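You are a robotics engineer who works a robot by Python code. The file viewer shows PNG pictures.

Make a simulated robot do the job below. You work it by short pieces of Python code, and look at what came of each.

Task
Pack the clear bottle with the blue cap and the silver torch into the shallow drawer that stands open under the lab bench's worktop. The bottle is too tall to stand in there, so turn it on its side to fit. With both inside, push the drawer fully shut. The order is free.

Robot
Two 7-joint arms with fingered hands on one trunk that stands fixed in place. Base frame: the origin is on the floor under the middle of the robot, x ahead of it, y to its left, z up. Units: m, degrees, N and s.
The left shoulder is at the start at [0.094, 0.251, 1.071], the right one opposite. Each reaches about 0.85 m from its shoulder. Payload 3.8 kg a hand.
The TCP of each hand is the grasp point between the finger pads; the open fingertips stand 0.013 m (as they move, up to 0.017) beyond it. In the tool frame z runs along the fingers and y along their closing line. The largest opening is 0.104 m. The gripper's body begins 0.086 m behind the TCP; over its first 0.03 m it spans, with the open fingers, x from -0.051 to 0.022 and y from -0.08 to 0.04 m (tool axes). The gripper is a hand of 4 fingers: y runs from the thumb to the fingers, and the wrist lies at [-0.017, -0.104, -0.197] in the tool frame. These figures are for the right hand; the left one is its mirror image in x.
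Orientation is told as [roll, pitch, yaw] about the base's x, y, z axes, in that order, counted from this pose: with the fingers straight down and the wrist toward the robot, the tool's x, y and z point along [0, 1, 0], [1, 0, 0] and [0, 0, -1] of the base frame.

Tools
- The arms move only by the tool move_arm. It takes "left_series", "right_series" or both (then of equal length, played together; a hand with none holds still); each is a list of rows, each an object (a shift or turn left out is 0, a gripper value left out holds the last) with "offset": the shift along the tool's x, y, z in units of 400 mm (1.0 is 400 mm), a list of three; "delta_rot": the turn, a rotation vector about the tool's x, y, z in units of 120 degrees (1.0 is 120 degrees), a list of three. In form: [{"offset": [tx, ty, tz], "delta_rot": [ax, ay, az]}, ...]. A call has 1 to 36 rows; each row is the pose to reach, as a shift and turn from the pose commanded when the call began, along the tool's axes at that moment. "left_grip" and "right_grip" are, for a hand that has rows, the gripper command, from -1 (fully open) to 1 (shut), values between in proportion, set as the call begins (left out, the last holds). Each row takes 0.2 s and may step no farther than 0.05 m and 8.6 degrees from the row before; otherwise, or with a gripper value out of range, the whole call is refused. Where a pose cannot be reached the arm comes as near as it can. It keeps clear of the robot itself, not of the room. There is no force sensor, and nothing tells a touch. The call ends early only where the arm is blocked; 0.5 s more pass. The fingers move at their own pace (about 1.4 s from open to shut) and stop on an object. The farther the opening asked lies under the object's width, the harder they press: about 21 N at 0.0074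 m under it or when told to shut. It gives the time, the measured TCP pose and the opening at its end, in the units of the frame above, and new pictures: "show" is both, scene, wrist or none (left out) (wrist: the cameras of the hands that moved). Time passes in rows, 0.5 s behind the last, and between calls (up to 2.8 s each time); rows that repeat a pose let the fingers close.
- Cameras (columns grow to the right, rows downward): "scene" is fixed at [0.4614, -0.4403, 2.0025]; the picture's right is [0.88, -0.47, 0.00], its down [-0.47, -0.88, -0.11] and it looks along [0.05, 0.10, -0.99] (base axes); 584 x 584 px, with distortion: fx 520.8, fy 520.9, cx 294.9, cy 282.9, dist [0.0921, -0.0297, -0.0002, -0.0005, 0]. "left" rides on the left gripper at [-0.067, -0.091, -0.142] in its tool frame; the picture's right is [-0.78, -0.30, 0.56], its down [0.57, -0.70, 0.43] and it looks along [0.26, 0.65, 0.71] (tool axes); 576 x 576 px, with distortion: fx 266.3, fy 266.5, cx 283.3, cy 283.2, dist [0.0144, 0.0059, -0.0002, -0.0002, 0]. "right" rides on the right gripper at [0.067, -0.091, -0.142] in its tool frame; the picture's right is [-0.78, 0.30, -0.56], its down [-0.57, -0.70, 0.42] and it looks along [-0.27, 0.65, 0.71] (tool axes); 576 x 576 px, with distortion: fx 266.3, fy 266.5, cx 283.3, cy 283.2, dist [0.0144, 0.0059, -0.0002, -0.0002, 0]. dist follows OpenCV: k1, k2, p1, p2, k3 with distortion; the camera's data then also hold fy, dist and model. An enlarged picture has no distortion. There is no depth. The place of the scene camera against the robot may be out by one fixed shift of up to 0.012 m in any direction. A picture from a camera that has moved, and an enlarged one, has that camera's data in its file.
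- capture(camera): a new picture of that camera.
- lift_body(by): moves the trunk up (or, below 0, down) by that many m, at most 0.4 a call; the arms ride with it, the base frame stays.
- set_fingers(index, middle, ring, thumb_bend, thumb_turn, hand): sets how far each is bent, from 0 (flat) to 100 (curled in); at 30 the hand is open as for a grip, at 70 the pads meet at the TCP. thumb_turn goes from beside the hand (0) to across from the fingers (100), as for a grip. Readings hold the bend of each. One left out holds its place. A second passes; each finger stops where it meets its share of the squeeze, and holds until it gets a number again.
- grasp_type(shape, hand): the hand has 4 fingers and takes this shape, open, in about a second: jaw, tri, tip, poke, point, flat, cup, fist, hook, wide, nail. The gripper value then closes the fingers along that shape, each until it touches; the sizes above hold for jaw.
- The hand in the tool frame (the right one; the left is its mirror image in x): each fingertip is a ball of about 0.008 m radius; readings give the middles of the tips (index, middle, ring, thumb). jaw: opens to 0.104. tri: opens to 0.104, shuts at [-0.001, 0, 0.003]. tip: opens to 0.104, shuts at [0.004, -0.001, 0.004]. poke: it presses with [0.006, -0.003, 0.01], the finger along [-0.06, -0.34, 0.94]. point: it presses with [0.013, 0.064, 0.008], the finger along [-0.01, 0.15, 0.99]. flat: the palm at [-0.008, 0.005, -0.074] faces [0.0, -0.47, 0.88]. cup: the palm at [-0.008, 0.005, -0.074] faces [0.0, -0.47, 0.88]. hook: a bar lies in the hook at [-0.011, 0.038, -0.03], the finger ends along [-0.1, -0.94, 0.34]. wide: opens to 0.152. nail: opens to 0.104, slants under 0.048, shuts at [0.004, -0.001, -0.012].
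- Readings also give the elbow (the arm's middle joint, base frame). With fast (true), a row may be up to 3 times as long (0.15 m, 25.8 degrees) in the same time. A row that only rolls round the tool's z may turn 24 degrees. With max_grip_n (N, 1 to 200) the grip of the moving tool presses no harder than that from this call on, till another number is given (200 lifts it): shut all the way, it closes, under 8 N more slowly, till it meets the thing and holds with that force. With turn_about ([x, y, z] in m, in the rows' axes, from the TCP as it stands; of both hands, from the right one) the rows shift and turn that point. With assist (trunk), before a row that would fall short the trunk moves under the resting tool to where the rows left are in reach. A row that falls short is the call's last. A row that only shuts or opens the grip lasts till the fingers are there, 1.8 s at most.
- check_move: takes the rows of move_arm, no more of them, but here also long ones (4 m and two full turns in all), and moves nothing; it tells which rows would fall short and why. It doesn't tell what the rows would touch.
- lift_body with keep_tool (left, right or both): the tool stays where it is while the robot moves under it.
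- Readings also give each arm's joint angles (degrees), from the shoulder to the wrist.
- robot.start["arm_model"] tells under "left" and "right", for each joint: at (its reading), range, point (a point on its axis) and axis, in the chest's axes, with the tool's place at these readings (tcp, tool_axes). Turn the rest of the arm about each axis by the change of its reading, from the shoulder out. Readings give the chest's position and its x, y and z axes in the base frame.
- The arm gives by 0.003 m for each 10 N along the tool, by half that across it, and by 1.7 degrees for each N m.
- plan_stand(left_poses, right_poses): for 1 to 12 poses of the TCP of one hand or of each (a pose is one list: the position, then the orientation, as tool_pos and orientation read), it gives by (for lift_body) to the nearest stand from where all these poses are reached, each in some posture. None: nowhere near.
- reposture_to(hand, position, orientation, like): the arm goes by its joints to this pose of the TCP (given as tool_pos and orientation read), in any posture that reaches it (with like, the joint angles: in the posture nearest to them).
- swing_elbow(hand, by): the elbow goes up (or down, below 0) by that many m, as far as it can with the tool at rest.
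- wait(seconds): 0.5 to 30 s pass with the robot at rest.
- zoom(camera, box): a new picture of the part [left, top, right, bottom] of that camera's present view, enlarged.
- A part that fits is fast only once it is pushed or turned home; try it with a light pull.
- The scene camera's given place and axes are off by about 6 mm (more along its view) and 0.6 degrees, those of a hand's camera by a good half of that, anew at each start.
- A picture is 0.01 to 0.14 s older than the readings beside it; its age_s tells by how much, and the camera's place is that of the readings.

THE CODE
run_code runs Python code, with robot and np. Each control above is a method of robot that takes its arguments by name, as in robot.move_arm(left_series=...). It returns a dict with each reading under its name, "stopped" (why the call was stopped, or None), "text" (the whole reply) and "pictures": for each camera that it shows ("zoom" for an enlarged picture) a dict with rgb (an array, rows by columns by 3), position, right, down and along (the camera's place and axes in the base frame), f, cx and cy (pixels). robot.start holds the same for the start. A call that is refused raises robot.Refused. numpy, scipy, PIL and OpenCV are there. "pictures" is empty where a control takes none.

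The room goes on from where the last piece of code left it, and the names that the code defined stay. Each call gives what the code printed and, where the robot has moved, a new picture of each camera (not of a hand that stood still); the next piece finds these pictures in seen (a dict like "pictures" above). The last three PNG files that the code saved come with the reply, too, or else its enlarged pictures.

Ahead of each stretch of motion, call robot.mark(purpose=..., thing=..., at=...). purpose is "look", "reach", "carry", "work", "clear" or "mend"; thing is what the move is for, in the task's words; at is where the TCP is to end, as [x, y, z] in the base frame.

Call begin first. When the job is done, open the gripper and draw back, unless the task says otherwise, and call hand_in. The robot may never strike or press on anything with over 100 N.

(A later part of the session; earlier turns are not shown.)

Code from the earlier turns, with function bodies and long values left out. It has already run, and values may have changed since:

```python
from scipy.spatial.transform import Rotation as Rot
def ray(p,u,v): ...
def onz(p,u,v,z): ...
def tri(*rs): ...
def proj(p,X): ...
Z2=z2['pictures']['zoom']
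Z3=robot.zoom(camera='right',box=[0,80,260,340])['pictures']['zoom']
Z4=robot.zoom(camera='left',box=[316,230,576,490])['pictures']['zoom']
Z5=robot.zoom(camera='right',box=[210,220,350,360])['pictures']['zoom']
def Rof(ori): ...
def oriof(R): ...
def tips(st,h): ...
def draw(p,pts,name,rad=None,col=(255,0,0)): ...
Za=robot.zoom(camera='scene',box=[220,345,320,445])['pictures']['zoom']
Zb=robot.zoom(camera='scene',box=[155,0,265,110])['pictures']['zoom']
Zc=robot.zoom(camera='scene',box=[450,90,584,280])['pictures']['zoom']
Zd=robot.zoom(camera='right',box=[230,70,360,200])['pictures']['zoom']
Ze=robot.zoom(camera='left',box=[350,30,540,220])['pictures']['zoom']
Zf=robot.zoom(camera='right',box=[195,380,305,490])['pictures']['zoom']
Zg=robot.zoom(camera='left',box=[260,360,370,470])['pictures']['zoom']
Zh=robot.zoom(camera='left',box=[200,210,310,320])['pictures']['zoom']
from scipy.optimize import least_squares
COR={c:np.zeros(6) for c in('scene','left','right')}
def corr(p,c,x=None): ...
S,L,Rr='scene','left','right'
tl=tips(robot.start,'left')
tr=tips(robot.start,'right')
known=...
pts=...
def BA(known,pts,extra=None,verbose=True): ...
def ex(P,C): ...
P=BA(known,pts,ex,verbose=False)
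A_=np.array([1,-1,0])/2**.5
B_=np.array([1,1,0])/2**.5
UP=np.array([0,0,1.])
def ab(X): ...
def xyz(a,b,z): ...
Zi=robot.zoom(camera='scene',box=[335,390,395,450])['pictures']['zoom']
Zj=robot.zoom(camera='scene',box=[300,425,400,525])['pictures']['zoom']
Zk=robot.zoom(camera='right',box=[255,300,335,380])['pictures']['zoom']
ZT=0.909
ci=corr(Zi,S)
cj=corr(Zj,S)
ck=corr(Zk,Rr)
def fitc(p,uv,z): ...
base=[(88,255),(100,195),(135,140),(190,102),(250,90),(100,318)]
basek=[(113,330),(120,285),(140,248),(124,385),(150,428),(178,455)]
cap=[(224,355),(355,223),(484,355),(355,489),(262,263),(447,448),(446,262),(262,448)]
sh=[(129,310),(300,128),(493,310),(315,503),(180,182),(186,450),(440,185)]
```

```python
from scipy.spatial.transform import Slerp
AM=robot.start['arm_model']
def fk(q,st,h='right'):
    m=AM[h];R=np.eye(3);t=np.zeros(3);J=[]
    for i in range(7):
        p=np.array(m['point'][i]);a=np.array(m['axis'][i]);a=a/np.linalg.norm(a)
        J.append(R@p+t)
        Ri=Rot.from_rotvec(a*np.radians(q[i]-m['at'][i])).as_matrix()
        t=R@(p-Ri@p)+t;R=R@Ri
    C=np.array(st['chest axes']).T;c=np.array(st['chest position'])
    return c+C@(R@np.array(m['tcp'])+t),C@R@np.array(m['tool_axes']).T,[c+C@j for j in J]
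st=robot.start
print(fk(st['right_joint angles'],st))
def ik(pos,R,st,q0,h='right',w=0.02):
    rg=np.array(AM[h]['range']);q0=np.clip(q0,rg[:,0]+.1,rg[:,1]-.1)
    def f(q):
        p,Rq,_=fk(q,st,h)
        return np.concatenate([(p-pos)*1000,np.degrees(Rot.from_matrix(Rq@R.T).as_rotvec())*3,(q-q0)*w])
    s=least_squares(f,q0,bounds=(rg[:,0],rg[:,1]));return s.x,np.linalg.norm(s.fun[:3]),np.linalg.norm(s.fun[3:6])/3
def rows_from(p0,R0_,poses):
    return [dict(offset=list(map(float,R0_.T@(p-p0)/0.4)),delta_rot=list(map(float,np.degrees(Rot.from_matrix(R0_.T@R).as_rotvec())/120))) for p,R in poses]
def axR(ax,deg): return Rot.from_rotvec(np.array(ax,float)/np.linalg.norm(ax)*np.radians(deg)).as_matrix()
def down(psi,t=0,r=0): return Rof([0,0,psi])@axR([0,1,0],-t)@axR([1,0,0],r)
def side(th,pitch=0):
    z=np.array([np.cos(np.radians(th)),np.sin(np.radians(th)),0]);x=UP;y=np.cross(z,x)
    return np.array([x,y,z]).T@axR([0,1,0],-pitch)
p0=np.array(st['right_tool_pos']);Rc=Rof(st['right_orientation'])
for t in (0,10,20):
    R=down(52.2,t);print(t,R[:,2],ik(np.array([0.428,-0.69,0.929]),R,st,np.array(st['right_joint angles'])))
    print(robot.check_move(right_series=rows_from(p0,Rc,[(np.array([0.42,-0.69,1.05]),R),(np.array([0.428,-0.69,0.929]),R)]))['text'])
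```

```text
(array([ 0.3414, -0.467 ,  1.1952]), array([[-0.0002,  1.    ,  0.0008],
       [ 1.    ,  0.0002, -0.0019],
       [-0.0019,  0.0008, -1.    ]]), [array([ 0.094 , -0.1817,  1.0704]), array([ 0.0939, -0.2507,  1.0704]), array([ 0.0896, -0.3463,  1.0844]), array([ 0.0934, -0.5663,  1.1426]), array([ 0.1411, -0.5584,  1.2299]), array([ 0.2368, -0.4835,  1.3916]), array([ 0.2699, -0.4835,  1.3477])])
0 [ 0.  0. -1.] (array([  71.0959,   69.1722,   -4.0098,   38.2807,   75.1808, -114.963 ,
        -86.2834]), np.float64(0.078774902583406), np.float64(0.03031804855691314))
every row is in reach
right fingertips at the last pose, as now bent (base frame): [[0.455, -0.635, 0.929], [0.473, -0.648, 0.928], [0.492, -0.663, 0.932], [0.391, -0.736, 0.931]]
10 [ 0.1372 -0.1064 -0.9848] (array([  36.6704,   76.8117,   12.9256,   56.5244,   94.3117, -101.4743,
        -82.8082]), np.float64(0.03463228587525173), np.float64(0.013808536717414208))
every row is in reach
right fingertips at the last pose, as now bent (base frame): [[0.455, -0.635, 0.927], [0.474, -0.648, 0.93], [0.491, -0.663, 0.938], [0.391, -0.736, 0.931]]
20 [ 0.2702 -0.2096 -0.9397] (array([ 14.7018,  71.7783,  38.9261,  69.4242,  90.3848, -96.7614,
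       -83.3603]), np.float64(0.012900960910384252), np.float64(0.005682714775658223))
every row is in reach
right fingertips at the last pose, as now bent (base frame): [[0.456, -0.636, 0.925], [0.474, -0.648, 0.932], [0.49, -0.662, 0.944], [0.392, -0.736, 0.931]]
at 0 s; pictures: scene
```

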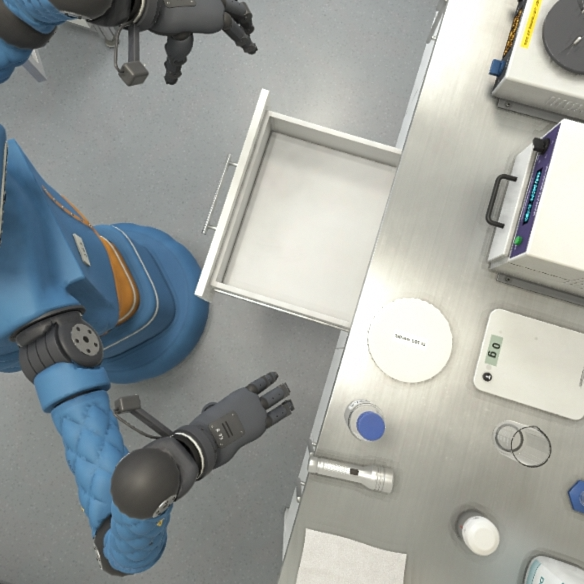

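```python
def interp(keys,dp=0.04,dr=7.5):
    out=[]
    for (pa,Ra),(pb,Rb) in zip(keys[:-1],keys[1:]):
        rv=Rot.from_matrix(Ra.T@Rb).as_rotvec()
        n=max(1,int(np.ceil(max(np.linalg.norm(pb-pa)/dp,np.degrees(np.linalg.norm(rv))/dr))))
        for i in range(1,n+1): out.append((pa+(pb-pa)*i/n,Ra@Rot.from_rotvec(rv*i/n).as_matrix()))
    return out
def sim(keys,q,st):
    for k0,k1 in zip(keys[:-1],keys[1:]):
        worst=0
        for p,R in interp([k0,k1]):
            q,e,er=ik(p,R,st,q);worst=max(worst,e)
        J=fk(q,st)[2]
        print(np.round(k1[0],3),np.round(oriof(k1[1])),'q',np.round(q),'err',round(worst,1),'elbow',np.round(J[3],2),'wrist',np.round(J[5],2))
    return q
BOT=np.array([0.5085,-0.618,0.975])
for th in (-45,-20,0):
  print('th',th)
  Rs=side(th)
  keys=[(p0,Rc),(np.array([0.42,-0.69,1.05]),down(52.2,8)),(np.array([0.428,-0.69,0.929]),down(52.2,8)),(np.array([0.38,-0.6,1.02]),down(50,8)),(xyz(0.56,0.2,0.95),down(45,8)),(xyz(0.56,0.2,0.79),down(45,8)),(xyz(0.56,0.2,0.95),down(45,8)),
   (BOT-0.11*Rs[:,2],Rs),(BOT,Rs),(BOT+[0,0,0.06],Rs),(xyz(0.56,0.34,0.95),down(45)),(xyz(0.56,0.34,0.805),down(45))]
  q=sim(keys,np.array(st['right_joint angles']),st)
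```

```text
th -45
[ 0.42 -0.69  1.05] [-8.  0. 52.] q [ -11.  105.   34.   42.  129. -100.  -86.] err 0.0 elbow [ 0.15 -0.56  1.15] wrist [ 0.35 -0.77  1.25]
[ 0.428 -0.69   0.929] [-8.  0. 52.] q [-13.  93.  31.  53. 125. -88. -88.] err 0.0 elbow [ 0.13 -0.57  1.09] wrist [ 0.36 -0.77  1.13]
[ 0.38 -0.6   1.02] [-8.  0. 50.] q [  -3.   78.   59.   86.  104. -107.  -55.] err 0.0 elbow [ 0.1  -0.57  1.03] wrist [ 0.3  -0.67  1.22]
[ 0.537 -0.255  0.95 ] [-8.  0. 45.] q [-29. 122.  43. 117. 100. -41.   4.] err 0.0 elbow [ 0.23 -0.51  1.2 ] wrist [ 0.46 -0.32  1.15]
[ 0.537 -0.255  0.79 ] [-8.  0. 45.] q [-52. 124.  40. 116.  65. -26.  26.] err 0.0 elbow [ 0.28 -0.51  1.14] wrist [ 0.46 -0.32  0.99]
[ 0.537 -0.255  0.95 ] [-8.  0. 45.] q [-33. 120.  48. 117.  98. -44.   5.] err 0.0 elbow [ 0.23 -0.52  1.19] wrist [ 0.46 -0.32  1.15]
[ 0.431 -0.54   0.975] [  90.    0. -135.] q [ -35.  146.    1.  133.   56. -111.  -99.] err 0.0 elbow [ 0.31 -0.43  1.23] wrist [ 0.37 -0.33  0.96]
[ 0.508 -0.618  0.975] [  90.    0. -135.] q [ -37.  145.   -4.  112.   49.  -96. -113.] err 0.0 elbow [ 0.31 -0.44  1.22] wrist [ 0.44 -0.41  0.96]
[ 0.508 -0.618  1.035] [  90.    0. -135.] q [ -26.  147.   -7.  115.   50.  -94. -120.] err 0.0 elbow [ 0.28 -0.43  1.27] wrist [ 0.44 -0.41  1.02]
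[ 0.636 -0.156  0.95 ] [ 0.  0. 45.] q [ -66.  139.   85.   91.  -86.   56. -172.] err 3.3 elbow [ 0.35 -0.44  1.12] wrist [ 0.57 -0.24  1.15]
[ 0.636 -0.156  0.805] [ 0.  0. 45.] q [ -66.  143.   58.   90.  -85.   29. -172.] err 2.4 elbow [ 0.36 -0.42  1.12] wrist [ 0.57 -0.24  1.  ]
th -20
[ 0.42 -0.69  1.05] [-8.  0. 52.] q [ -11.  105.   34.   42.  129. -100.  -86.] err 0.0 elbow [ 0.15 -0.56  1.15] wrist [ 0.35 -0.77  1.25]
[ 0.428 -0.69   0.929] [-8.  0. 52.] q [-13.  93.  31.  53. 125. -88. -88.] err 0.0 elbow [ 0.13 -0.57  1.09] wrist [ 0.36 -0.77  1.13]
[ 0.38 -0.6   1.02] [-8.  0. 50.] q [  -3.   78.   59.   86.  104. -107.  -55.] err 0.0 elbow [ 0.1  -0.57  1.03] wrist [ 0.3  -0.67  1.22]
[ 0.537 -0.255  0.95 ] [-8.  0. 45.] q [-29. 122.  43. 117. 100. -41.   4.] err 0.0 elbow [ 0.23 -0.51  1.2 ] wrist [ 0.46 -0.32  1.15]
[ 0.537 -0.255  0.79 ] [-8.  0. 45.] q [-52. 124.  40. 116.  65. -26.  26.] err 0.0 elbow [ 0.28 -0.51  1.14] wrist [ 0.46 -0.32  0.99]
[ 0.537 -0.255  0.95 ] [-8.  0. 45.] q [-33. 120.  48. 117.  98. -44.   5.] err 0.0 elbow [ 0.23 -0.52  1.19] wrist [ 0.46 -0.32  1.15]
[ 0.405 -0.58   0.975] [  90.    0. -110.] q [ 23. -12.  55. 142.  -4. -48.  76.] err 0.0 elbow [ 0.18 -0.21  0.76] wrist [ 0.26 -0.42  0.96]
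[ 0.508 -0.618  0.975] [  90.    0. -110.] q [ 38.  -8.  51. 122. -15. -41.  76.] err 0.0 elbow [ 0.25 -0.23  0.79] wrist [ 0.36 -0.45  0.96]
[ 0.508 -0.618  1.035] [  90.    0. -110.] q [ 45.  -4.  48. 125. -18. -51.  74.] err 0.0 elbow [ 0.29 -0.25  0.81] wrist [ 0.36 -0.45  1.02]
[ 0.636 -0.156  0.95 ] [ 0.  0. 45.] q [ 77.  27. -36.  88.  63. -92.  -3.] err 0.0 elbow [ 0.37 -0.38  0.97] wrist [ 0.57 -0.24  1.15]
[ 0.636 -0.156  0.805] [ 0.  0. 45.] q [ 62.  28. -39.  89.  57. -77.  -8.] err 0.0 elbow [ 0.33 -0.39  0.9 ] wrist [ 0.57 -0.24  1.  ]
th 0
[ 0.42 -0.69  1.05] [-8.  0. 52.] q [ -11.  105.   34.   42.  129. -100.  -86.] err 0.0 elbow [ 0.15 -0.56  1.15] wrist [ 0.35 -0.77  1.25]
[ 0.428 -0.69   0.929] [-8.  0. 52.] q [-13.  93.  31.  53. 125. -88. -88.] err 0.0 elbow [ 0.13 -0.57  1.09] wrist [ 0.36 -0.77  1.13]
[ 0.38 -0.6   1.02] [-8.  0. 50.] q [  -3.   78.   59.   86.  104. -107.  -55.] err 0.0 elbow [ 0.1  -0.57  1.03] wrist [ 0.3  -0.67  1.22]
[ 0.537 -0.255  0.95 ] [-8.  0. 45.] q [-29. 122.  43. 117. 100. -41.   4.] err 0.0 elbow [ 0.23 -0.51  1.2 ] wrist [ 0.46 -0.32  1.15]
[ 0.537 -0.255  0.79 ] [-8.  0. 45.] q [-52. 124.  40. 116.  65. -26.  26.] err 0.0 elbow [ 0.28 -0.51  1.14] wrist [ 0.46 -0.32  0.99]
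[ 0.537 -0.255  0.95 ] [-8.  0. 45.] q [-33. 120.  48. 117.  98. -44.   5.] err 0.0 elbow [ 0.23 -0.52  1.19] wrist [ 0.46 -0.32  1.15]
[ 0.398 -0.618  0.975] [ 90.   0. -90.] q [  4.  11.  63. 132.  35. -49.  78.] err 0.0 elbow [ 0.07 -0.34  0.76] wrist [ 0.2  -0.51  0.96]
[ 0.508 -0.618  0.975] [ 90.   0. -90.] q [ 21.  12.  49. 121.  18. -47.  78.] err 0.0 elbow [ 0.16 -0.34  0.77] wrist [ 0.31 -0.51  0.96]
[ 0.508 -0.618  1.035] [ 90.   0. -90.] q [ 27.  17.  48. 124.  16. -58.  81.] err 0.0 elbow [ 0.19 -0.37  0.79] wrist [ 0.31 -0.51  1.02]
[ 0.636 -0.156  0.95 ] [ 0.  0. 45.] q [ 79.  29. -40.  88.  66. -89.  -2.] err 0.0 elbow [ 0.37 -0.39  0.98] wrist [ 0.57 -0.24  1.15]
[ 0.636 -0.156  0.805] [ 0.  0. 45.] q [ 64.  31. -43.  89.  60. -74.  -7.] err 0.0 elbow [ 0.34 -0.4   0.91] wrist [ 0.57 -0.24  1.  ]
at 0 s; pictures: none, as the robot has not moved
```

```python
from scipy.interpolate import PchipInterpolator,CubicSpline
from scipy.ndimage import gaussian_filter1d
CMD=[np.array(st['right_tool_pos']),Rof([0,0,0])]
LAST=dict(robot.start)
def path(keys,dp=0.04,dr=7.5,rnd=0.25,ease=True):
    # keys: list of (p,R); corners are rounded, speed eases in and out
    fine=interp(keys,dp/20,dr/20);fine=[keys[0]]+fine
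    Pp=np.array([p for p,R in fine]);Q=Rot.from_matrix([R for p,R in fine]).as_quat()
    for i in range(1,len(Q)):
        if Q[i]@Q[i-1]<0:Q[i]*=-1
    n=len(Pp)
    if len(keys)>2 and rnd>0:
        sg=rnd*80;m=min(n-1,int(4*sg))
        def sm(X):
            E=np.vstack([2*X[0]-X[m:0:-1],X,2*X[-1]-X[-2:-m-2:-1]])
            return gaussian_filter1d(E,sg,axis=0,mode='nearest',radius=m)[m:m+n]
        Pp=sm(Pp);Q=sm(Q)
    RR=Rot.from_quat(Q)
    c=np.concatenate([[0],np.cumsum(np.maximum(np.linalg.norm(np.diff(Pp,axis=0),axis=1)/dp,np.degrees((RR[:-1].inv()*RR[1:]).magnitude())/dr))])
    tot=c[-1];N=max(1,int(np.ceil(tot)))
    while True:
        w=np.ones(N)
        if ease and N>=3:
            w[0]=0.5;w[-1]=0.35
            if N>=5:w[-2]=0.7
        if tot/w.sum()<=1.0:break
        N+=1
    s=np.cumsum(w)/w.sum()*tot
    out=[]
    for x in s:
        k=np.interp(x,c,np.arange(n));i=min(int(k),n-2);f=k-i
        out.append((Pp[i]*(1-f)+Pp[i+1]*f,Rot.from_quat(Q[i]*(1-f)+Q[i+1]*f).as_matrix()))
    out[-1]=keys[-1]
    return out
def status(r):
    for k in('stopped','t','right_tool_pos','right_orientation','right_grip_width','right_bend','right_fingertips','right_joint angles','right_elbow','chest position'):
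        if k in r: print(k,r[k])
def run(poses,grip=None,**kw):
    global LAST
    a=dict(right_series=rows_from(CMD[0],CMD[1],poses),**kw)
    if grip is not None:a['right_grip']=grip
    r=robot.move_arm(**a);LAST=r
    pm=np.array(r['right_tool_pos']);Rm=Rof(r['right_orientation'])
    e=pm-poses[-1][0];er=np.degrees(Rot.from_matrix(poses[-1][1].T@Rm).magnitude())
    print('rows',len(poses),'pose error',e,round(er,2))
    if r['stopped'] or np.linalg.norm(e)>0.01 or er>4:
        print(r['text']);CMD[0],CMD[1]=pm,Rm
    else:
        CMD[0],CMD[1]=poses[-1];status(r)
    return r
def chk(poses): print(robot.check_move(right_series=rows_from(CMD[0],CMD[1],poses))['text'])
TAIL=np.array([0.371,-0.6459,0.927]);HEAD=np.array([0.503,-0.7484,0.934]);TD=(HEAD-TAIL)/np.linalg.norm(HEAD-TAIL)
GT=TAIL+0.072*TD;GT[2]=0.929
RT=down(52.2,8)
pre=GT-0.085*RT[:,2]-0.004*RT[:,1]
ps=path([tuple(CMD),(np.array([0.385,-0.685,1.11]),down(48,8)),(pre,RT)])
for p,R in ps: print(p,np.round(oriof(R)),round(float(np.linalg.norm((p+R@[-0.03,0.06,0])[:2]-BOT[:2])),3))
chk(ps)
```

```text
[ 0.3474 -0.485   1.1873] [-1. -0.  3.] 0.146
[ 0.353  -0.5147  1.1758] [-2. -1. 10.] 0.124
[ 0.3586 -0.5444  1.1643] [-3. -1. 17.] 0.104
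[ 0.3642 -0.5742  1.1528] [-4. -1. 23.] 0.087
[ 0.3698 -0.6039  1.1412] [-5. -1. 30.] 0.074
[ 0.3756 -0.6335  1.1289] [-6. -1. 37.] 0.067
[ 0.383  -0.6619  1.1115] [-7. -0. 43.] 0.066
[ 0.3934 -0.6798  1.0827] [-8. -0. 48.] 0.065
[ 0.4045 -0.6848  1.049 ] [-8. -0. 50.] 0.058
[ 0.4122 -0.6857  1.0251] [-8. -0. 52.] 0.053
[ 0.416  -0.6859  1.0132] [-8.  0. 52.] 0.05
every row is in reach
right fingertips at the last pose, as now bent (base frame): [[0.442, -0.63, 1.011], [0.461, -0.643, 1.013], [0.479, -0.658, 1.02], [0.379, -0.731, 1.014]]
at 0 s; pictures: scene
```

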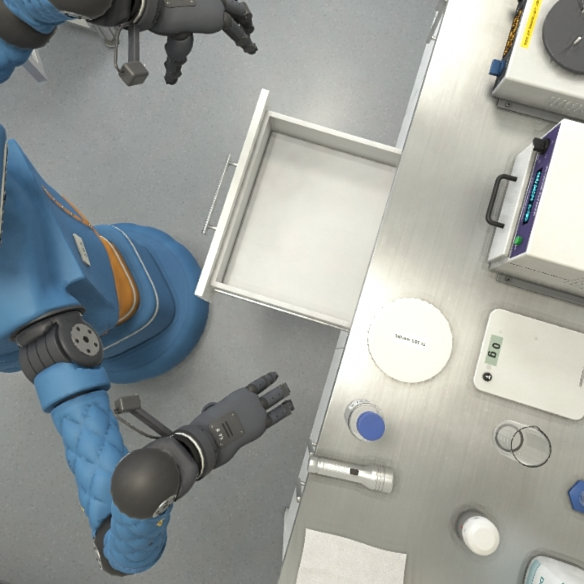

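```python
robot.mark(purpose='reach',thing='silver torch',at=list(map(float,GT)))
r=run(ps,grip=-0.1)
```

```text
rows 11 pose error [0.0011 0.0013 0.0002] 0.3
stopped None
t 2.8
right_tool_pos [0.4171, -0.6846, 1.0134]
right_orientation [-7.8, -0.2, 52.1]
right_grip_width 0.0581
right_bend [48.0, 48.0, 48.0, 47.0, 100.0]
right_fingertips [[0.0098, 0.0362, 0.0042], [-0.0108, 0.0356, 0.0034], [-0.033, 0.0377, 0.0004], [-0.0001, -0.0369, 0.0036]]
right_joint angles [0.4, 97.3, 29.3, 52.2, 121.7, -97.5, -82.2]
right_elbow [0.1309, -0.5707, 1.1217]
chest position [0.0781, -0.0025, 1.0733]
at 3 s; pictures: scene, right
```

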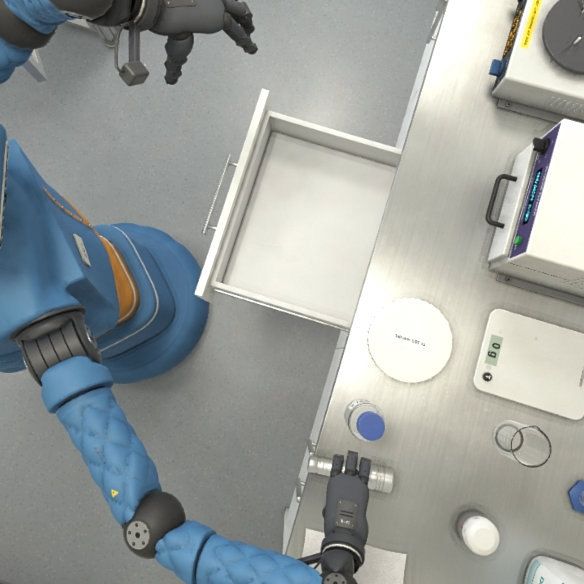

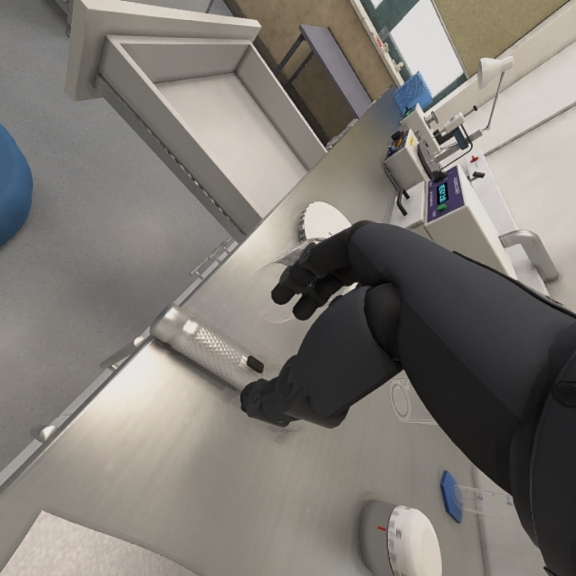

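```python
W1=seen['right']
Zl=robot.zoom(camera='right',box=[135,280,285,430])['pictures']['zoom']
Zm=robot.zoom(camera='right',box=[50,0,340,290])['pictures']['zoom']
Zn=robot.zoom(camera='right',box=[380,140,490,250])['pictures']['zoom']
print(proj(corr(Zl,Rr),[0.4441,-0.6957,0.949]),proj(corr(Zl,Rr),TAIL))
```

```text
[476.8629 327.2217] [ 91.3169 142.1317]
at 3 s; pictures: 026_zoom.png, 027_zoom.png, 028_zoom.png
```

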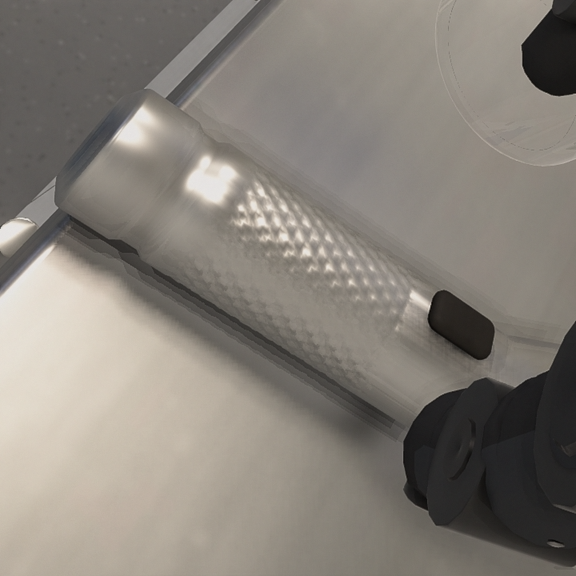

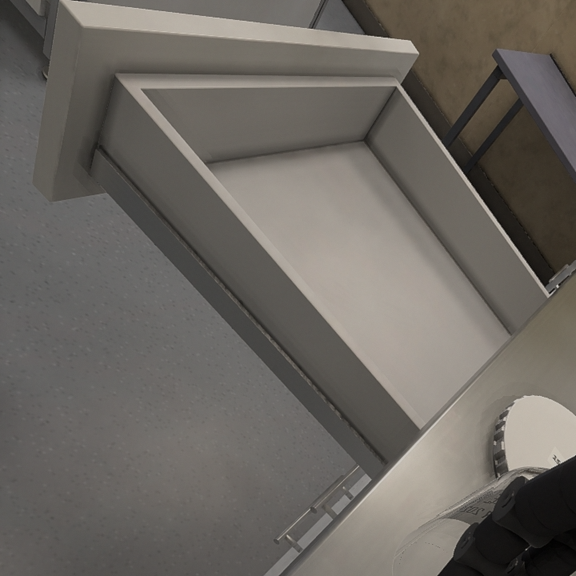

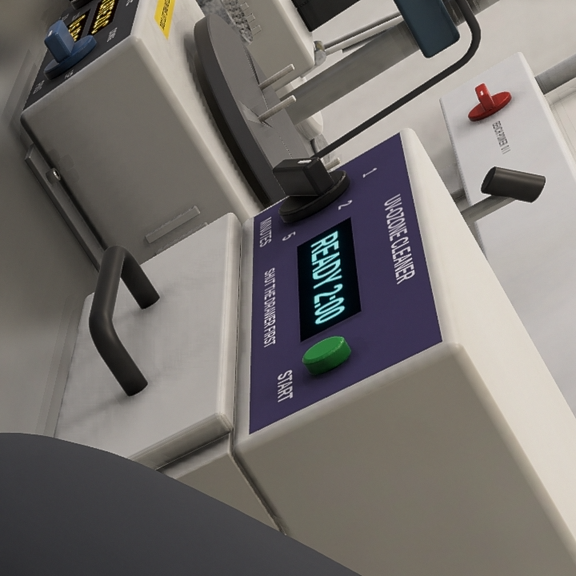

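```python
pts['pTR'].append((Rr,Zn,441,341));pts['pBR'].append((Rr,Zn,249,432));pts['dBR'].append((Rr,Zn,301,341));pts['two'].append((Rr,Zn,345,205));pts['one'].append((Rr,Zn,369,173))
pts['inFL'].append((Rr,Zm,396,86));pts['flFL'].append((Rr,Zm,364,141));pts['inFR'].append((Rr,Zm,141,89))
pts['panOL'].append((Rr,Zm,411,41));pts['panIL'].append((Rr,Zm,419,53))
pts['btn']=[(S,Zj,315,276),(Rr,Zl,464,322)]
P=BA(known,pts,ex)
for n in('inFL','flFL','inFR','panOL','panIL','hL','hR'): print(n,ab(P[n]))
cl=corr(Zl,Rr);cj=corr(Zj,S);ci=corr(Zi,S)
bl=[(436,35),(443,80),(465,122),(500,153),(540,165)]
for z in(0.905,0.91,0.915):
    print(z,fitc(cl,bl,z)[0],fitc(ci,base,z)[0],fitc(corr(Zk,Rr),basek,z)[0])
    print('  edge',ab(onz(cl,0,296,z)),ab(onz(cl,283,0,z)),ab(onz(cj,140,0,z)),ab(onz(cj,0,478,z)))
# torch barrel: fit axis to the silhouettes
sil=[(cj,200,207),(cj,182,305),(cj,300,230),(cj,280,328),(cj,110,197),(cj,80,283),(cl,260,172),(cl,420,281),(cl,170,283),(cl,380,411)]
def f(x):
    a=np.array([0.371+x[0]*0.613,-0.6459+x[0]*0.79,x[1]]);b=np.array([0.45+x[2]*0.613,-0.7072+x[2]*0.79,x[3]]);d=(b-a)/np.linalg.norm(b-a);r=[]
    for p,u,v in sil:
        o,e=ray(p,u,v);n=np.cross(d,e);n/=np.linalg.norm(n);r.append(abs((a-o)@n)-x[4])
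    return np.array(r)*1000
s=least_squares(f,[0,0.927,0,0.93,0.016]);print(s.x,s.fun)
```

```text
scene [-0.0096 -0.0028  0.002 ] [ 0.4968 -0.1088  0.0784]
left [-0.0019  0.0014 -0.0034] [-0.1712  0.5127  0.1199]
right [ 0.0001 -0.002  -0.0002] [-0.136  -0.0034 -0.2084]
pTR [ 0.8908 -0.477   1.0798] [array([-0.8, -0.5]), array([-1.5, -0.4]), array([0.3, 0.1]), array([1. , 1.2])]
pTL [ 1.0653 -0.3029  1.0797] [array([0.2, 0.4]), array([-0.7, -0.1]), array([-0.2, -0.6])]
pBR [ 0.89   -0.4768  1.0105] [array([-1.7,  0. ]), array([-0.9, -0.7]), array([-0.1, -0.1]), array([0.8, 1.3])]
dBR [ 0.9334 -0.4333  1.0315] [array([-0.5,  0.4]), array([-1.2, -0.1]), array([-0.3, -0.1]), array([0.8, 0.5])]
dTL [ 1.0115 -0.357   1.0542] [array([ 0.2, -0.3]), array([-0.5,  0. ]), array([ 0.4, -0.3])]
two [ 1.0264 -0.3418  1.0525] [array([-0.2, -0.1]), array([-0.2, -0.4]), array([ 0.2, -0.1]), array([0.1, 0.4])]
one [ 1.0434 -0.3246  1.0644] [array([0.4, 0.4]), array([-0.8, -0.1]), array([0.2, 0.3]), array([ 0.4, -0. ])]
screw [ 1.0971 -0.1929  0.918 ] [array([-0.1,  0.1]), array([ 0.1, -0.1])]
screw2 [ 0.906  -0.5163  0.9181] [array([-0. ,  0.3]), array([-0.2,  0.1])]
inFL [0.6514 0.062  0.845 ] [array([-0.3,  1.4]), array([-1. ,  0.2]), array([0.8, 0.1])]
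flFL [0.6502 0.057  0.7704] [array([ 0.9, -0.6]), array([-0.3,  1.5]), array([ 0.5, -1. ])]
panOL [0.6609 0.1121 0.8757] [array([0.3, 0.1]), array([-0.1,  0.2]), array([ 0., -0.])]
panIL [0.6725 0.1017 0.8757] [array([ 0.3, -0.6]), array([0.7, 0.8]), array([0.6, 0.1])]
hL [0.5311 0.0408 0.8053] [array([ 1.1, -0.3]), array([0.2, 0.7])]
hR [ 0.389  -0.1002  0.8053] [array([-0.3, -0.2]), array([ 0.1, -0.2])]
inFR [ 0.3664 -0.221   0.845 ] [array([ 0.9, -2. ]), array([0.3, 0.7]), array([-0.3, -0.3])]
wafer [ 0.6454 -0.5094  0.9273] [array([-0.2, -0.9]), array([0.3, 0.3])]
btn [ 0.4408 -0.696   0.9473] [array([0.6, 0.5]), array([-0.3, -0.4])]
[array([ 17.1, -40.9]), array([-2.8, -2.2]), array([-0.6, -1.6]), array([1.7, 4.4]), array([ 0.7, -0.6]), array([-8.5,  0.2]), array([-2. , -0.7]), array([-2.6, -1.9]), array([6.3, 4.4])]
inFL [0.4168 0.5045 0.845 ]
flFL [0.4195 0.5001 0.7704]
inFR [0.4154 0.1029 0.845 ]
panOL [0.388  0.5466 0.8757]
panIL [0.4036 0.5474 0.8757]
hL [0.3467 0.4043 0.8053]
hR [0.3459 0.2042 0.8053]
0.905 [ 0.5122 -0.6171  0.0344] [ 0.5051 -0.6196  0.0347] [ 0.5109 -0.6227  0.035 ]
  edge [ 0.7281 -0.2244  0.905 ] [ 0.7287 -0.1229  0.905 ] [ 0.7268 -0.1167  0.905 ] [ 0.726  -0.2835  0.905 ]
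0.91 [ 0.5076 -0.6188  0.0337] [ 0.5049 -0.6187  0.0346] [ 0.508  -0.6202  0.0346]
  edge [ 0.7276 -0.2258  0.91  ] [ 0.7282 -0.1264  0.91  ] [ 0.7263 -0.1161  0.91  ] [ 0.7255 -0.2821  0.91  ]
0.915 [ 0.5031 -0.6206  0.033 ] [ 0.5047 -0.6179  0.0344] [ 0.5051 -0.6176  0.0342]
  edge [ 0.7271 -0.2271  0.915 ] [ 0.7277 -0.1298  0.915 ] [ 0.7259 -0.1155  0.915 ] [ 0.7251 -0.2807  0.915 ]
[-0.0017  0.9233 -0.0024  0.9311  0.0151] [ 1.4835  0.1893  0.4738  1.2003 -1.0083 -0.2646 -0.3302 -0.6428 -0.5044
 -0.5968]
at 3 s; pictures: none, as the robot has not moved
```

```python
GT=GT+np.array([-0.003,-0.001,0]);GT[2]=0.930
robot.mark(purpose='reach',thing='silver torch',at=list(map(float,GT)))
r=run(path([tuple(CMD),(GT,RT)],dp=0.03))
r=run([tuple(CMD)],grip=1)
```

```text
rows 4 pose error [-0.0019  0.0019  0.0016] 0.22
stopped None
t 4.7
right_tool_pos [0.4229, -0.6891, 0.9316]
right_orientation [-7.9, -0.2, 52.2]
right_grip_width 0.0581
right_bend [48.0, 48.0, 48.0, 47.0, 100.0]
right_fingertips [[0.0098, 0.0362, 0.0042], [-0.0108, 0.0356, 0.0034], [-0.033, 0.0377, 0.0004], [-0.0001, -0.0369, 0.0036]]
right_joint angles [-2.4, 90.3, 26.8, 55.9, 119.6, -90.3, -85.7]
right_elbow [0.1254, -0.5752, 1.08]
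chest position [0.078, -0.0025, 1.0733]
rows 1 pose error [-0.0016  0.0024  0.0013] 0.14
stopped None
t 7.2
right_tool_pos [0.4232, -0.6886, 0.9313]
right_orientation [-7.9, -0.1, 52.2]
right_grip_width 0.0208
right_bend [63.0, 62.0, 63.0, 60.0, 100.0]
right_fingertips [[0.0085, 0.017, 0.0041], [-0.0107, 0.0173, 0.0043], [-0.031, 0.0161, 0.0007], [0.0017, -0.0231, 0.0032]]
right_joint angles [-2.4, 90.3, 26.8, 56.1, 119.4, -90.2, -85.6]
right_elbow [0.1254, -0.5752, 1.08]
chest position [0.078, -0.0024, 1.0733]
at 7 s; pictures: scene, right
```

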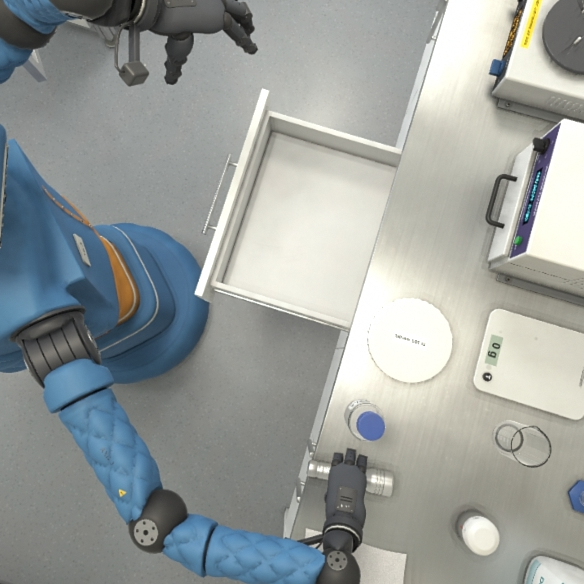

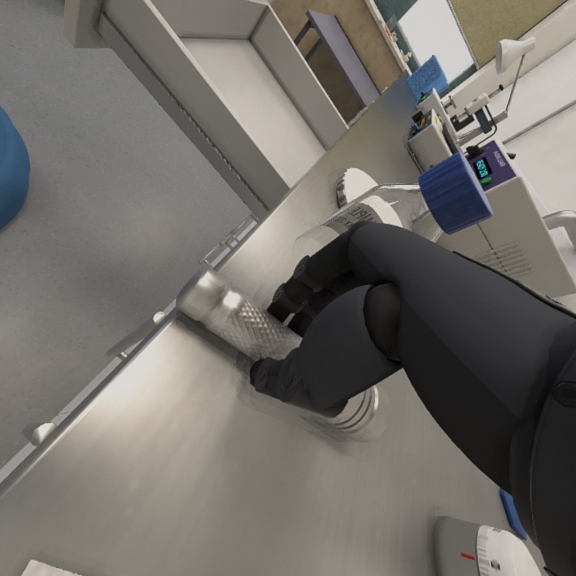

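```python
W2=seen['right']
Zo=robot.zoom(camera='right',box=[165,235,395,465])['pictures']['zoom']
Zp=robot.zoom(camera='scene',box=[300,425,400,525])['pictures']['zoom']
Zq=robot.zoom(camera='right',box=[290,120,510,340])['pictures']['zoom']
```

```text
at 7 s; pictures: 032_zoom.png, 033_zoom.png, 034_zoom.png
```

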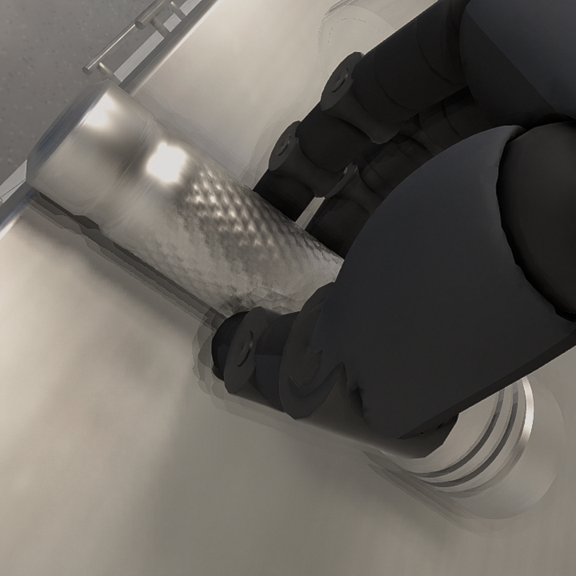

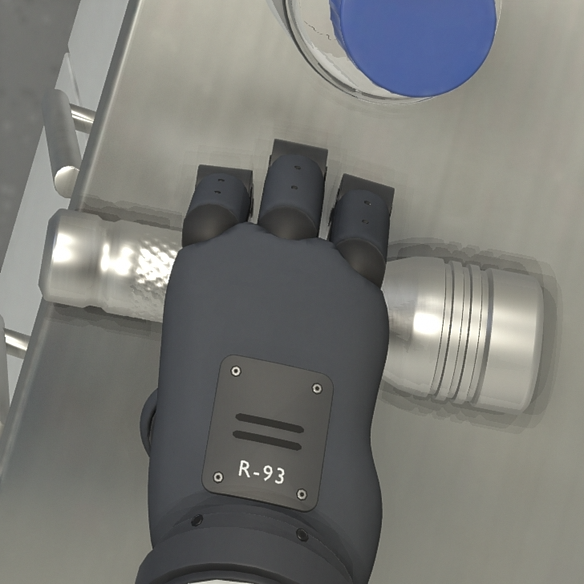

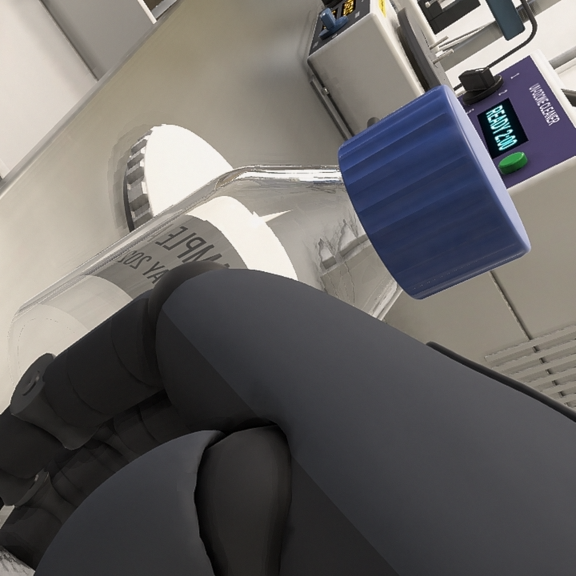

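```python
co=corr(Zo,Rr);cp=corr(Zp,S);cq=corr(Zq,Rr)
pm=np.array(LAST['right_tool_pos']);Rm=Rof(LAST['right_orientation'])
def fitcyl(sil,a0,b0,r0,rad=None):
    d0=(b0-a0)/np.linalg.norm(b0-a0);u1=np.cross(d0,UP if abs(d0[2])<0.8 else [1,0,0]);u1/=np.linalg.norm(u1);u2=np.cross(u1,d0)
    def g(x): return a0+x[0]*u1+x[1]*u2,b0+x[2]*u1+x[3]*u2
    def f(x):
        a,b=g(x);d=(b-a)/np.linalg.norm(b-a);r=[]
        for p,u,v,k in sil:
            o,e=ray(p,u,v);n=np.cross(d,e);n/=np.linalg.norm(n);r.append(abs((a-o)@n)-x[4+k])
        return np.array(r)*1000
    s=least_squares(f,[0,0,0,0,*r0]);return (*g(s.x),s.x[4:],s.fun)
sil=[(cp,140,222,0),(cp,180,229,0),(cp,125,312,0),(cp,160,320,0),(co,215,162,0),(co,330,250,0),(co,110,240,0),(co,210,311,0),(cp,510,272,1),(cp,490,408,1),(co,533,392,1)]
a,b,rr,fun=fitcyl(sil[:-1]+[],np.array([0.363,-0.652,0.927]),np.array([0.496,-0.754,0.934]),[0.016,0.022]);print(a,b,rr,fun)
print('tool',Rm.T@(a-pm),Rm.T@(b-pm))
print('tail',tri(ray(cp,43,255),ray(co,62,125)))
# bottle cap
Bc=np.array([0.506,-0.619])
def vz(p,u,v,c=Bc):
    o,d=ray(p,u,v);t=((c-o[:2])@d[:2])/(d[:2]@d[:2]);X=o+t*d;return X[2],np.linalg.norm(X[:2]-c)
for uv in[(446,85),(531,248),(339,150),(418,298),(240,167),(20,310),(120,240)]: print(uv,vz(cq,*uv))
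```

```text
[ 0.364  -0.6509  0.924 ] [ 0.4955 -0.7546  0.9345] [0.0149 0.0218] [-0.3141 -0.0416 -0.3702 -0.05    0.108   0.2477 -0.0994  0.5196  0.016
 -0.016 ]
tool [ 0.0702 -0.0065 -0.0024] [-0.0971 -0.0078  0.0102]
tail (array([ 0.3642, -0.6528,  0.9273]), [0.002, 0.002])
(446, 85) (np.float64(1.0522674258940765), np.float64(0.021806755083003473))
(531, 248) (np.float64(1.0525310357256144), np.float64(0.023643052856767804))
(339, 150) (np.float64(1.025860492926524), np.float64(0.021707012387670623))
(418, 298) (np.float64(1.0265550230742597), np.float64(0.023984922817253104))
(240, 167) (np.float64(1.0023481113389754), np.float64(0.032357217168951485))
(20, 310) (np.float64(0.910001771995054), np.float64(0.03222923784548986))
(120, 240) (np.float64(0.9590922405223331), np.float64(0.03368104617251355))
at 7 s; pictures: none, as the robot has not moved
```

```python
PT=xyz(0.56,0.20,0.791);RP=down(45,8)
robot.mark(purpose='carry',thing='silver torch',at=list(map(float,PT)))
r=run(path([tuple(CMD),(CMD[0]+[0,0,0.035]-0.008*A_,RT)],dp=0.02))
ps=path([tuple(CMD),(xyz(0.62,-0.175,1.0),down(50,8)),(xyz(0.57,0.19,0.97),RP),(PT+[0,0,0.07],RP)])
for p,R in ps: print(ab(p),round(float(np.linalg.norm((p+R@[-0.097,0.0,0])[:2]-Bc)),3),round(float(np.linalg.norm((p+R@[-0.04,0.045,0])[:2]-Bc)),3))
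chk(ps+[(PT,RP)])
```

```text
rows 2 pose error [-0.0003  0.0022  0.0007] 0.36
stopped None
t 8.2
right_tool_pos [0.4189, -0.6832, 0.9657]
right_orientation [-7.7, -0.2, 52.2]
right_grip_width 0.0203
right_bend [63.0, 62.0, 64.0, 60.0, 100.0]
right_fingertips [[0.0085, 0.017, 0.0041], [-0.0107, 0.0173, 0.0043], [-0.031, 0.0161, 0.0007], [0.0017, -0.0231, 0.0032]]
right_joint angles [2.1, 90.2, 30.0, 57.7, 115.4, -95.3, -81.2]
right_elbow [0.1213, -0.5722, 1.0877]
chest position [0.0777, -0.0033, 1.0744]
[ 0.7621 -0.1867  0.9691] 0.114 0.057
[ 0.7242 -0.1835  0.9774] 0.096 0.066
[ 0.6863 -0.1797  0.9855] 0.091 0.09
[ 0.6493 -0.1709  0.9929] 0.096 0.119
[ 0.6221 -0.1446  0.9961] 0.096 0.139
[ 0.6114 -0.1073  0.9943] 0.091 0.149
[ 0.6055 -0.069   0.9913] 0.096 0.164
[ 0.6002 -0.0306  0.9881] 0.113 0.185
[0.595  0.0078 0.985 ] 0.139 0.211
[0.5897 0.0463 0.9818] 0.17 0.241
[0.5844 0.0847 0.9786] 0.203 0.272
[0.5791 0.1231 0.9747] 0.237 0.305
[0.5735 0.1604 0.9658] 0.272 0.339
[0.568  0.1866 0.939 ] 0.297 0.364
[0.5638 0.1956 0.9014] 0.307 0.374
[0.5613 0.1987 0.8745] 0.311 0.378
[0.56  0.2   0.861] 0.313 0.379
every row is in reach
right fingertips at the last pose, as now bent (base frame): [[0.543, -0.235, 0.788], [0.557, -0.248, 0.791], [0.57, -0.263, 0.796], [0.52, -0.268, 0.79]]
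at 8 s; pictures: scene, right
```

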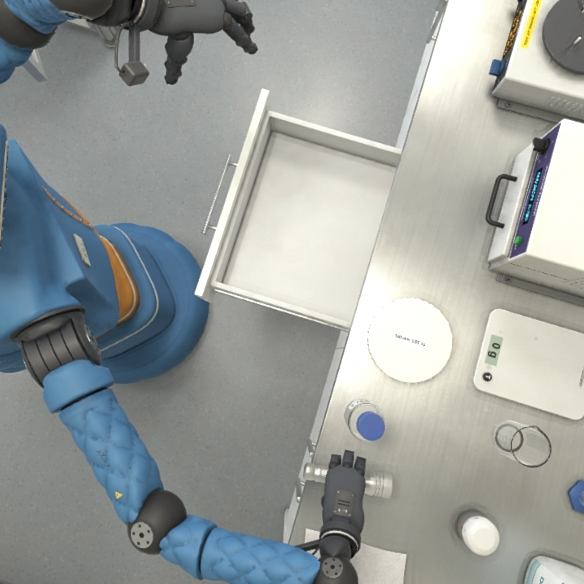

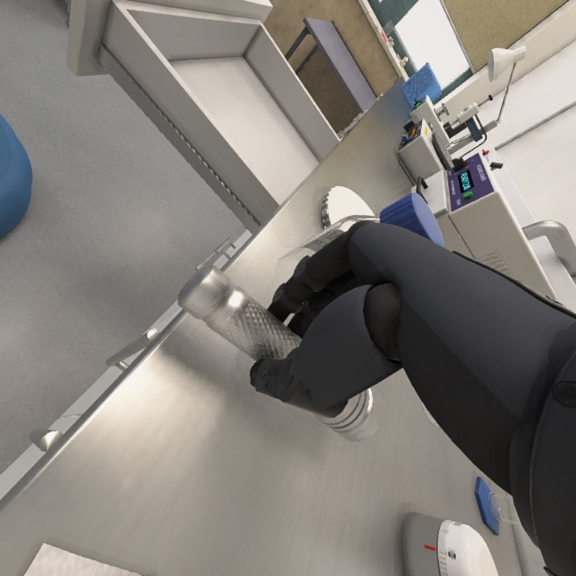

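```python
r=run(ps)
Zr=robot.zoom(camera='right',box=[165,235,395,465])['pictures']['zoom']
Zs=robot.zoom(camera='scene',box=[240,210,380,350])['pictures']['zoom']
```

```text
rows 17 pose error [-0.0019  0.001   0.0008] 0.3
stopped None
t 12.7
right_tool_pos [0.5355, -0.2536, 0.8618]
right_orientation [-7.9, -0.2, 45.2]
right_grip_width 0.0197
right_bend [63.0, 63.0, 67.0, 60.0, 100.0]
right_fingertips [[0.0085, 0.017, 0.0041], [-0.0109, 0.0169, 0.004], [-0.0312, 0.0121, -0.0015], [0.0002, -0.0219, 0.0034]]
right_joint angles [-41.7, 120.5, 43.1, 119.6, 81.2, -33.9, 15.0]
right_elbow [0.2513, -0.5176, 1.1594]
chest position [0.0796, -0.0016, 1.0735]
at 13 s; pictures: scene, right, 039_zoom.png, 040_zoom.png
```

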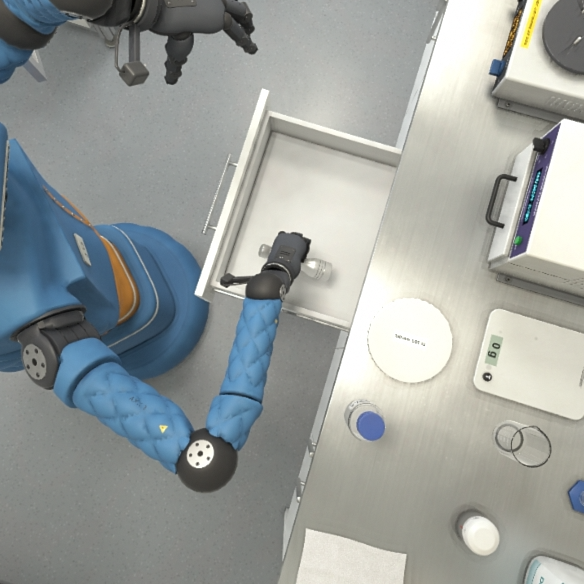

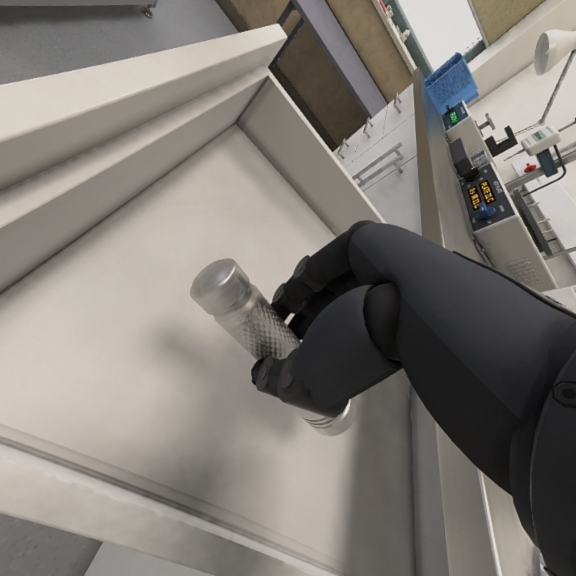

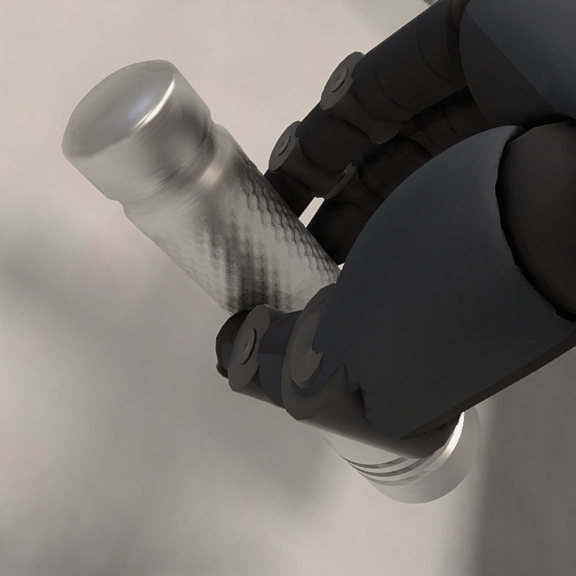

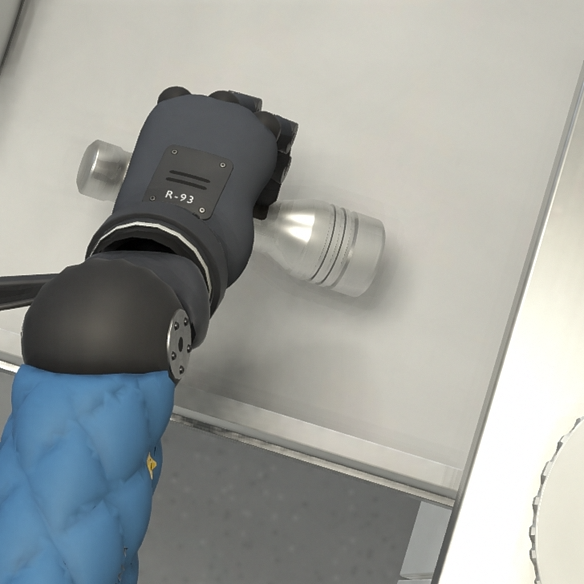

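```python
W3=seen['right']
cr=corr(Zr,Rr);cs=corr(Zs,S);w3=corr(W3,Rr)
pm=np.array(LAST['right_tool_pos']);Rm=Rof(LAST['right_orientation'])
t=tri(ray(cr,118,108),ray(cs,88,166));print('tail',t,ab(t[0]),Rm.T@(t[0]-pm))
t=tri(ray(cr,432,457),ray(cs,366,259));print('head',t,ab(t[0]),Rm.T@(t[0]-pm))
sil=[(cs,112,145,0),(cs,100,197,0),(cr,265,177,0),(cr,335,265,0),(cr,140,232,0),(cr,220,307,0),(cr,178,72,0),(cr,65,155,0),(cs,368,217,1),(cs,335,293,1),(cr,385,495,1),(cr,478,420,1)]
a,b,rr,fun=fitcyl(sil,pm+Rm@[0.068,-0.005,-0.015],pm+Rm@[-0.093,-0.005,0.03],[0.016,0.022]);print(ab(a),ab(b),rr,fun,Rm.T@(a-pm),Rm.T@(b-pm))
print('floor corner',[ab(tri(ray(w3,237,124),ray(corr(Z2,S),232,126))[0])],proj(w3,P['flFL']),proj(w3,P['inFL']))
```

```text
tail (array([ 0.4869, -0.2124,  0.875 ]), [0.0011, 0.0011]) [0.4945 0.1941 0.875 ] [ 0.0611 -0.0049 -0.0218]
head (array([ 0.5942, -0.3233,  0.8408]), [0.0034, 0.0034]) [0.6488 0.1915 0.8408] [-0.087  -0.0082  0.0333]
[0.4896 0.1953 0.8745] [0.6521 0.1962 0.8294] [0.0149 0.0216] [-0.6855 -1.0738  0.4786  0.4726  0.6812  0.032  -0.1146  0.2095  0.5539
  1.0053 -0.8487 -0.7105] [ 0.066  -0.0038 -0.022 ] [-0.0888 -0.0036  0.0451]
floor corner [array([0.4204, 0.4986, 0.7716])] [235.8072 122.7386] [267.6852  74.7764]
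at 13 s; pictures: none, as the robot has not moved
```

```python
PT=xyz(0.572,0.205,0.7915);RP=down(45,23)
robot.mark(purpose='carry',thing='silver torch',at=list(map(float,PT)))
ps=path([tuple(CMD),(PT+[0,0,0.018],RP),(PT,RP)],dp=0.02,dr=5,rnd=0.1)
r=run(ps)
Zr=robot.zoom(camera='right',box=[165,235,395,465])['pictures']['zoom']
Zs=robot.zoom(camera='scene',box=[240,210,380,350])['pictures']['zoom']
```

```text
rows 6 pose error [0.0007 0.0028 0.0026] 0.28
stopped None
t 14.4
right_tool_pos [0.5501, -0.2567, 0.7941]
right_orientation [-23.2, 0.2, 45.0]
right_grip_width 0.0196
right_bend [63.0, 63.0, 68.0, 60.0, 100.0]
right_fingertips [[0.0085, 0.017, 0.0041], [-0.0109, 0.0169, 0.004], [-0.0303, 0.011, 0.0006], [0.0015, -0.0217, 0.0035]]
right_joint angles [-56.0, 125.2, 43.6, 122.9, 35.4, -39.6, 45.5]
right_elbow [0.2858, -0.5012, 1.1351]
chest position [0.0777, -0.0012, 1.0777]
at 14 s; pictures: scene, right, 043_zoom.png, 044_zoom.png
```

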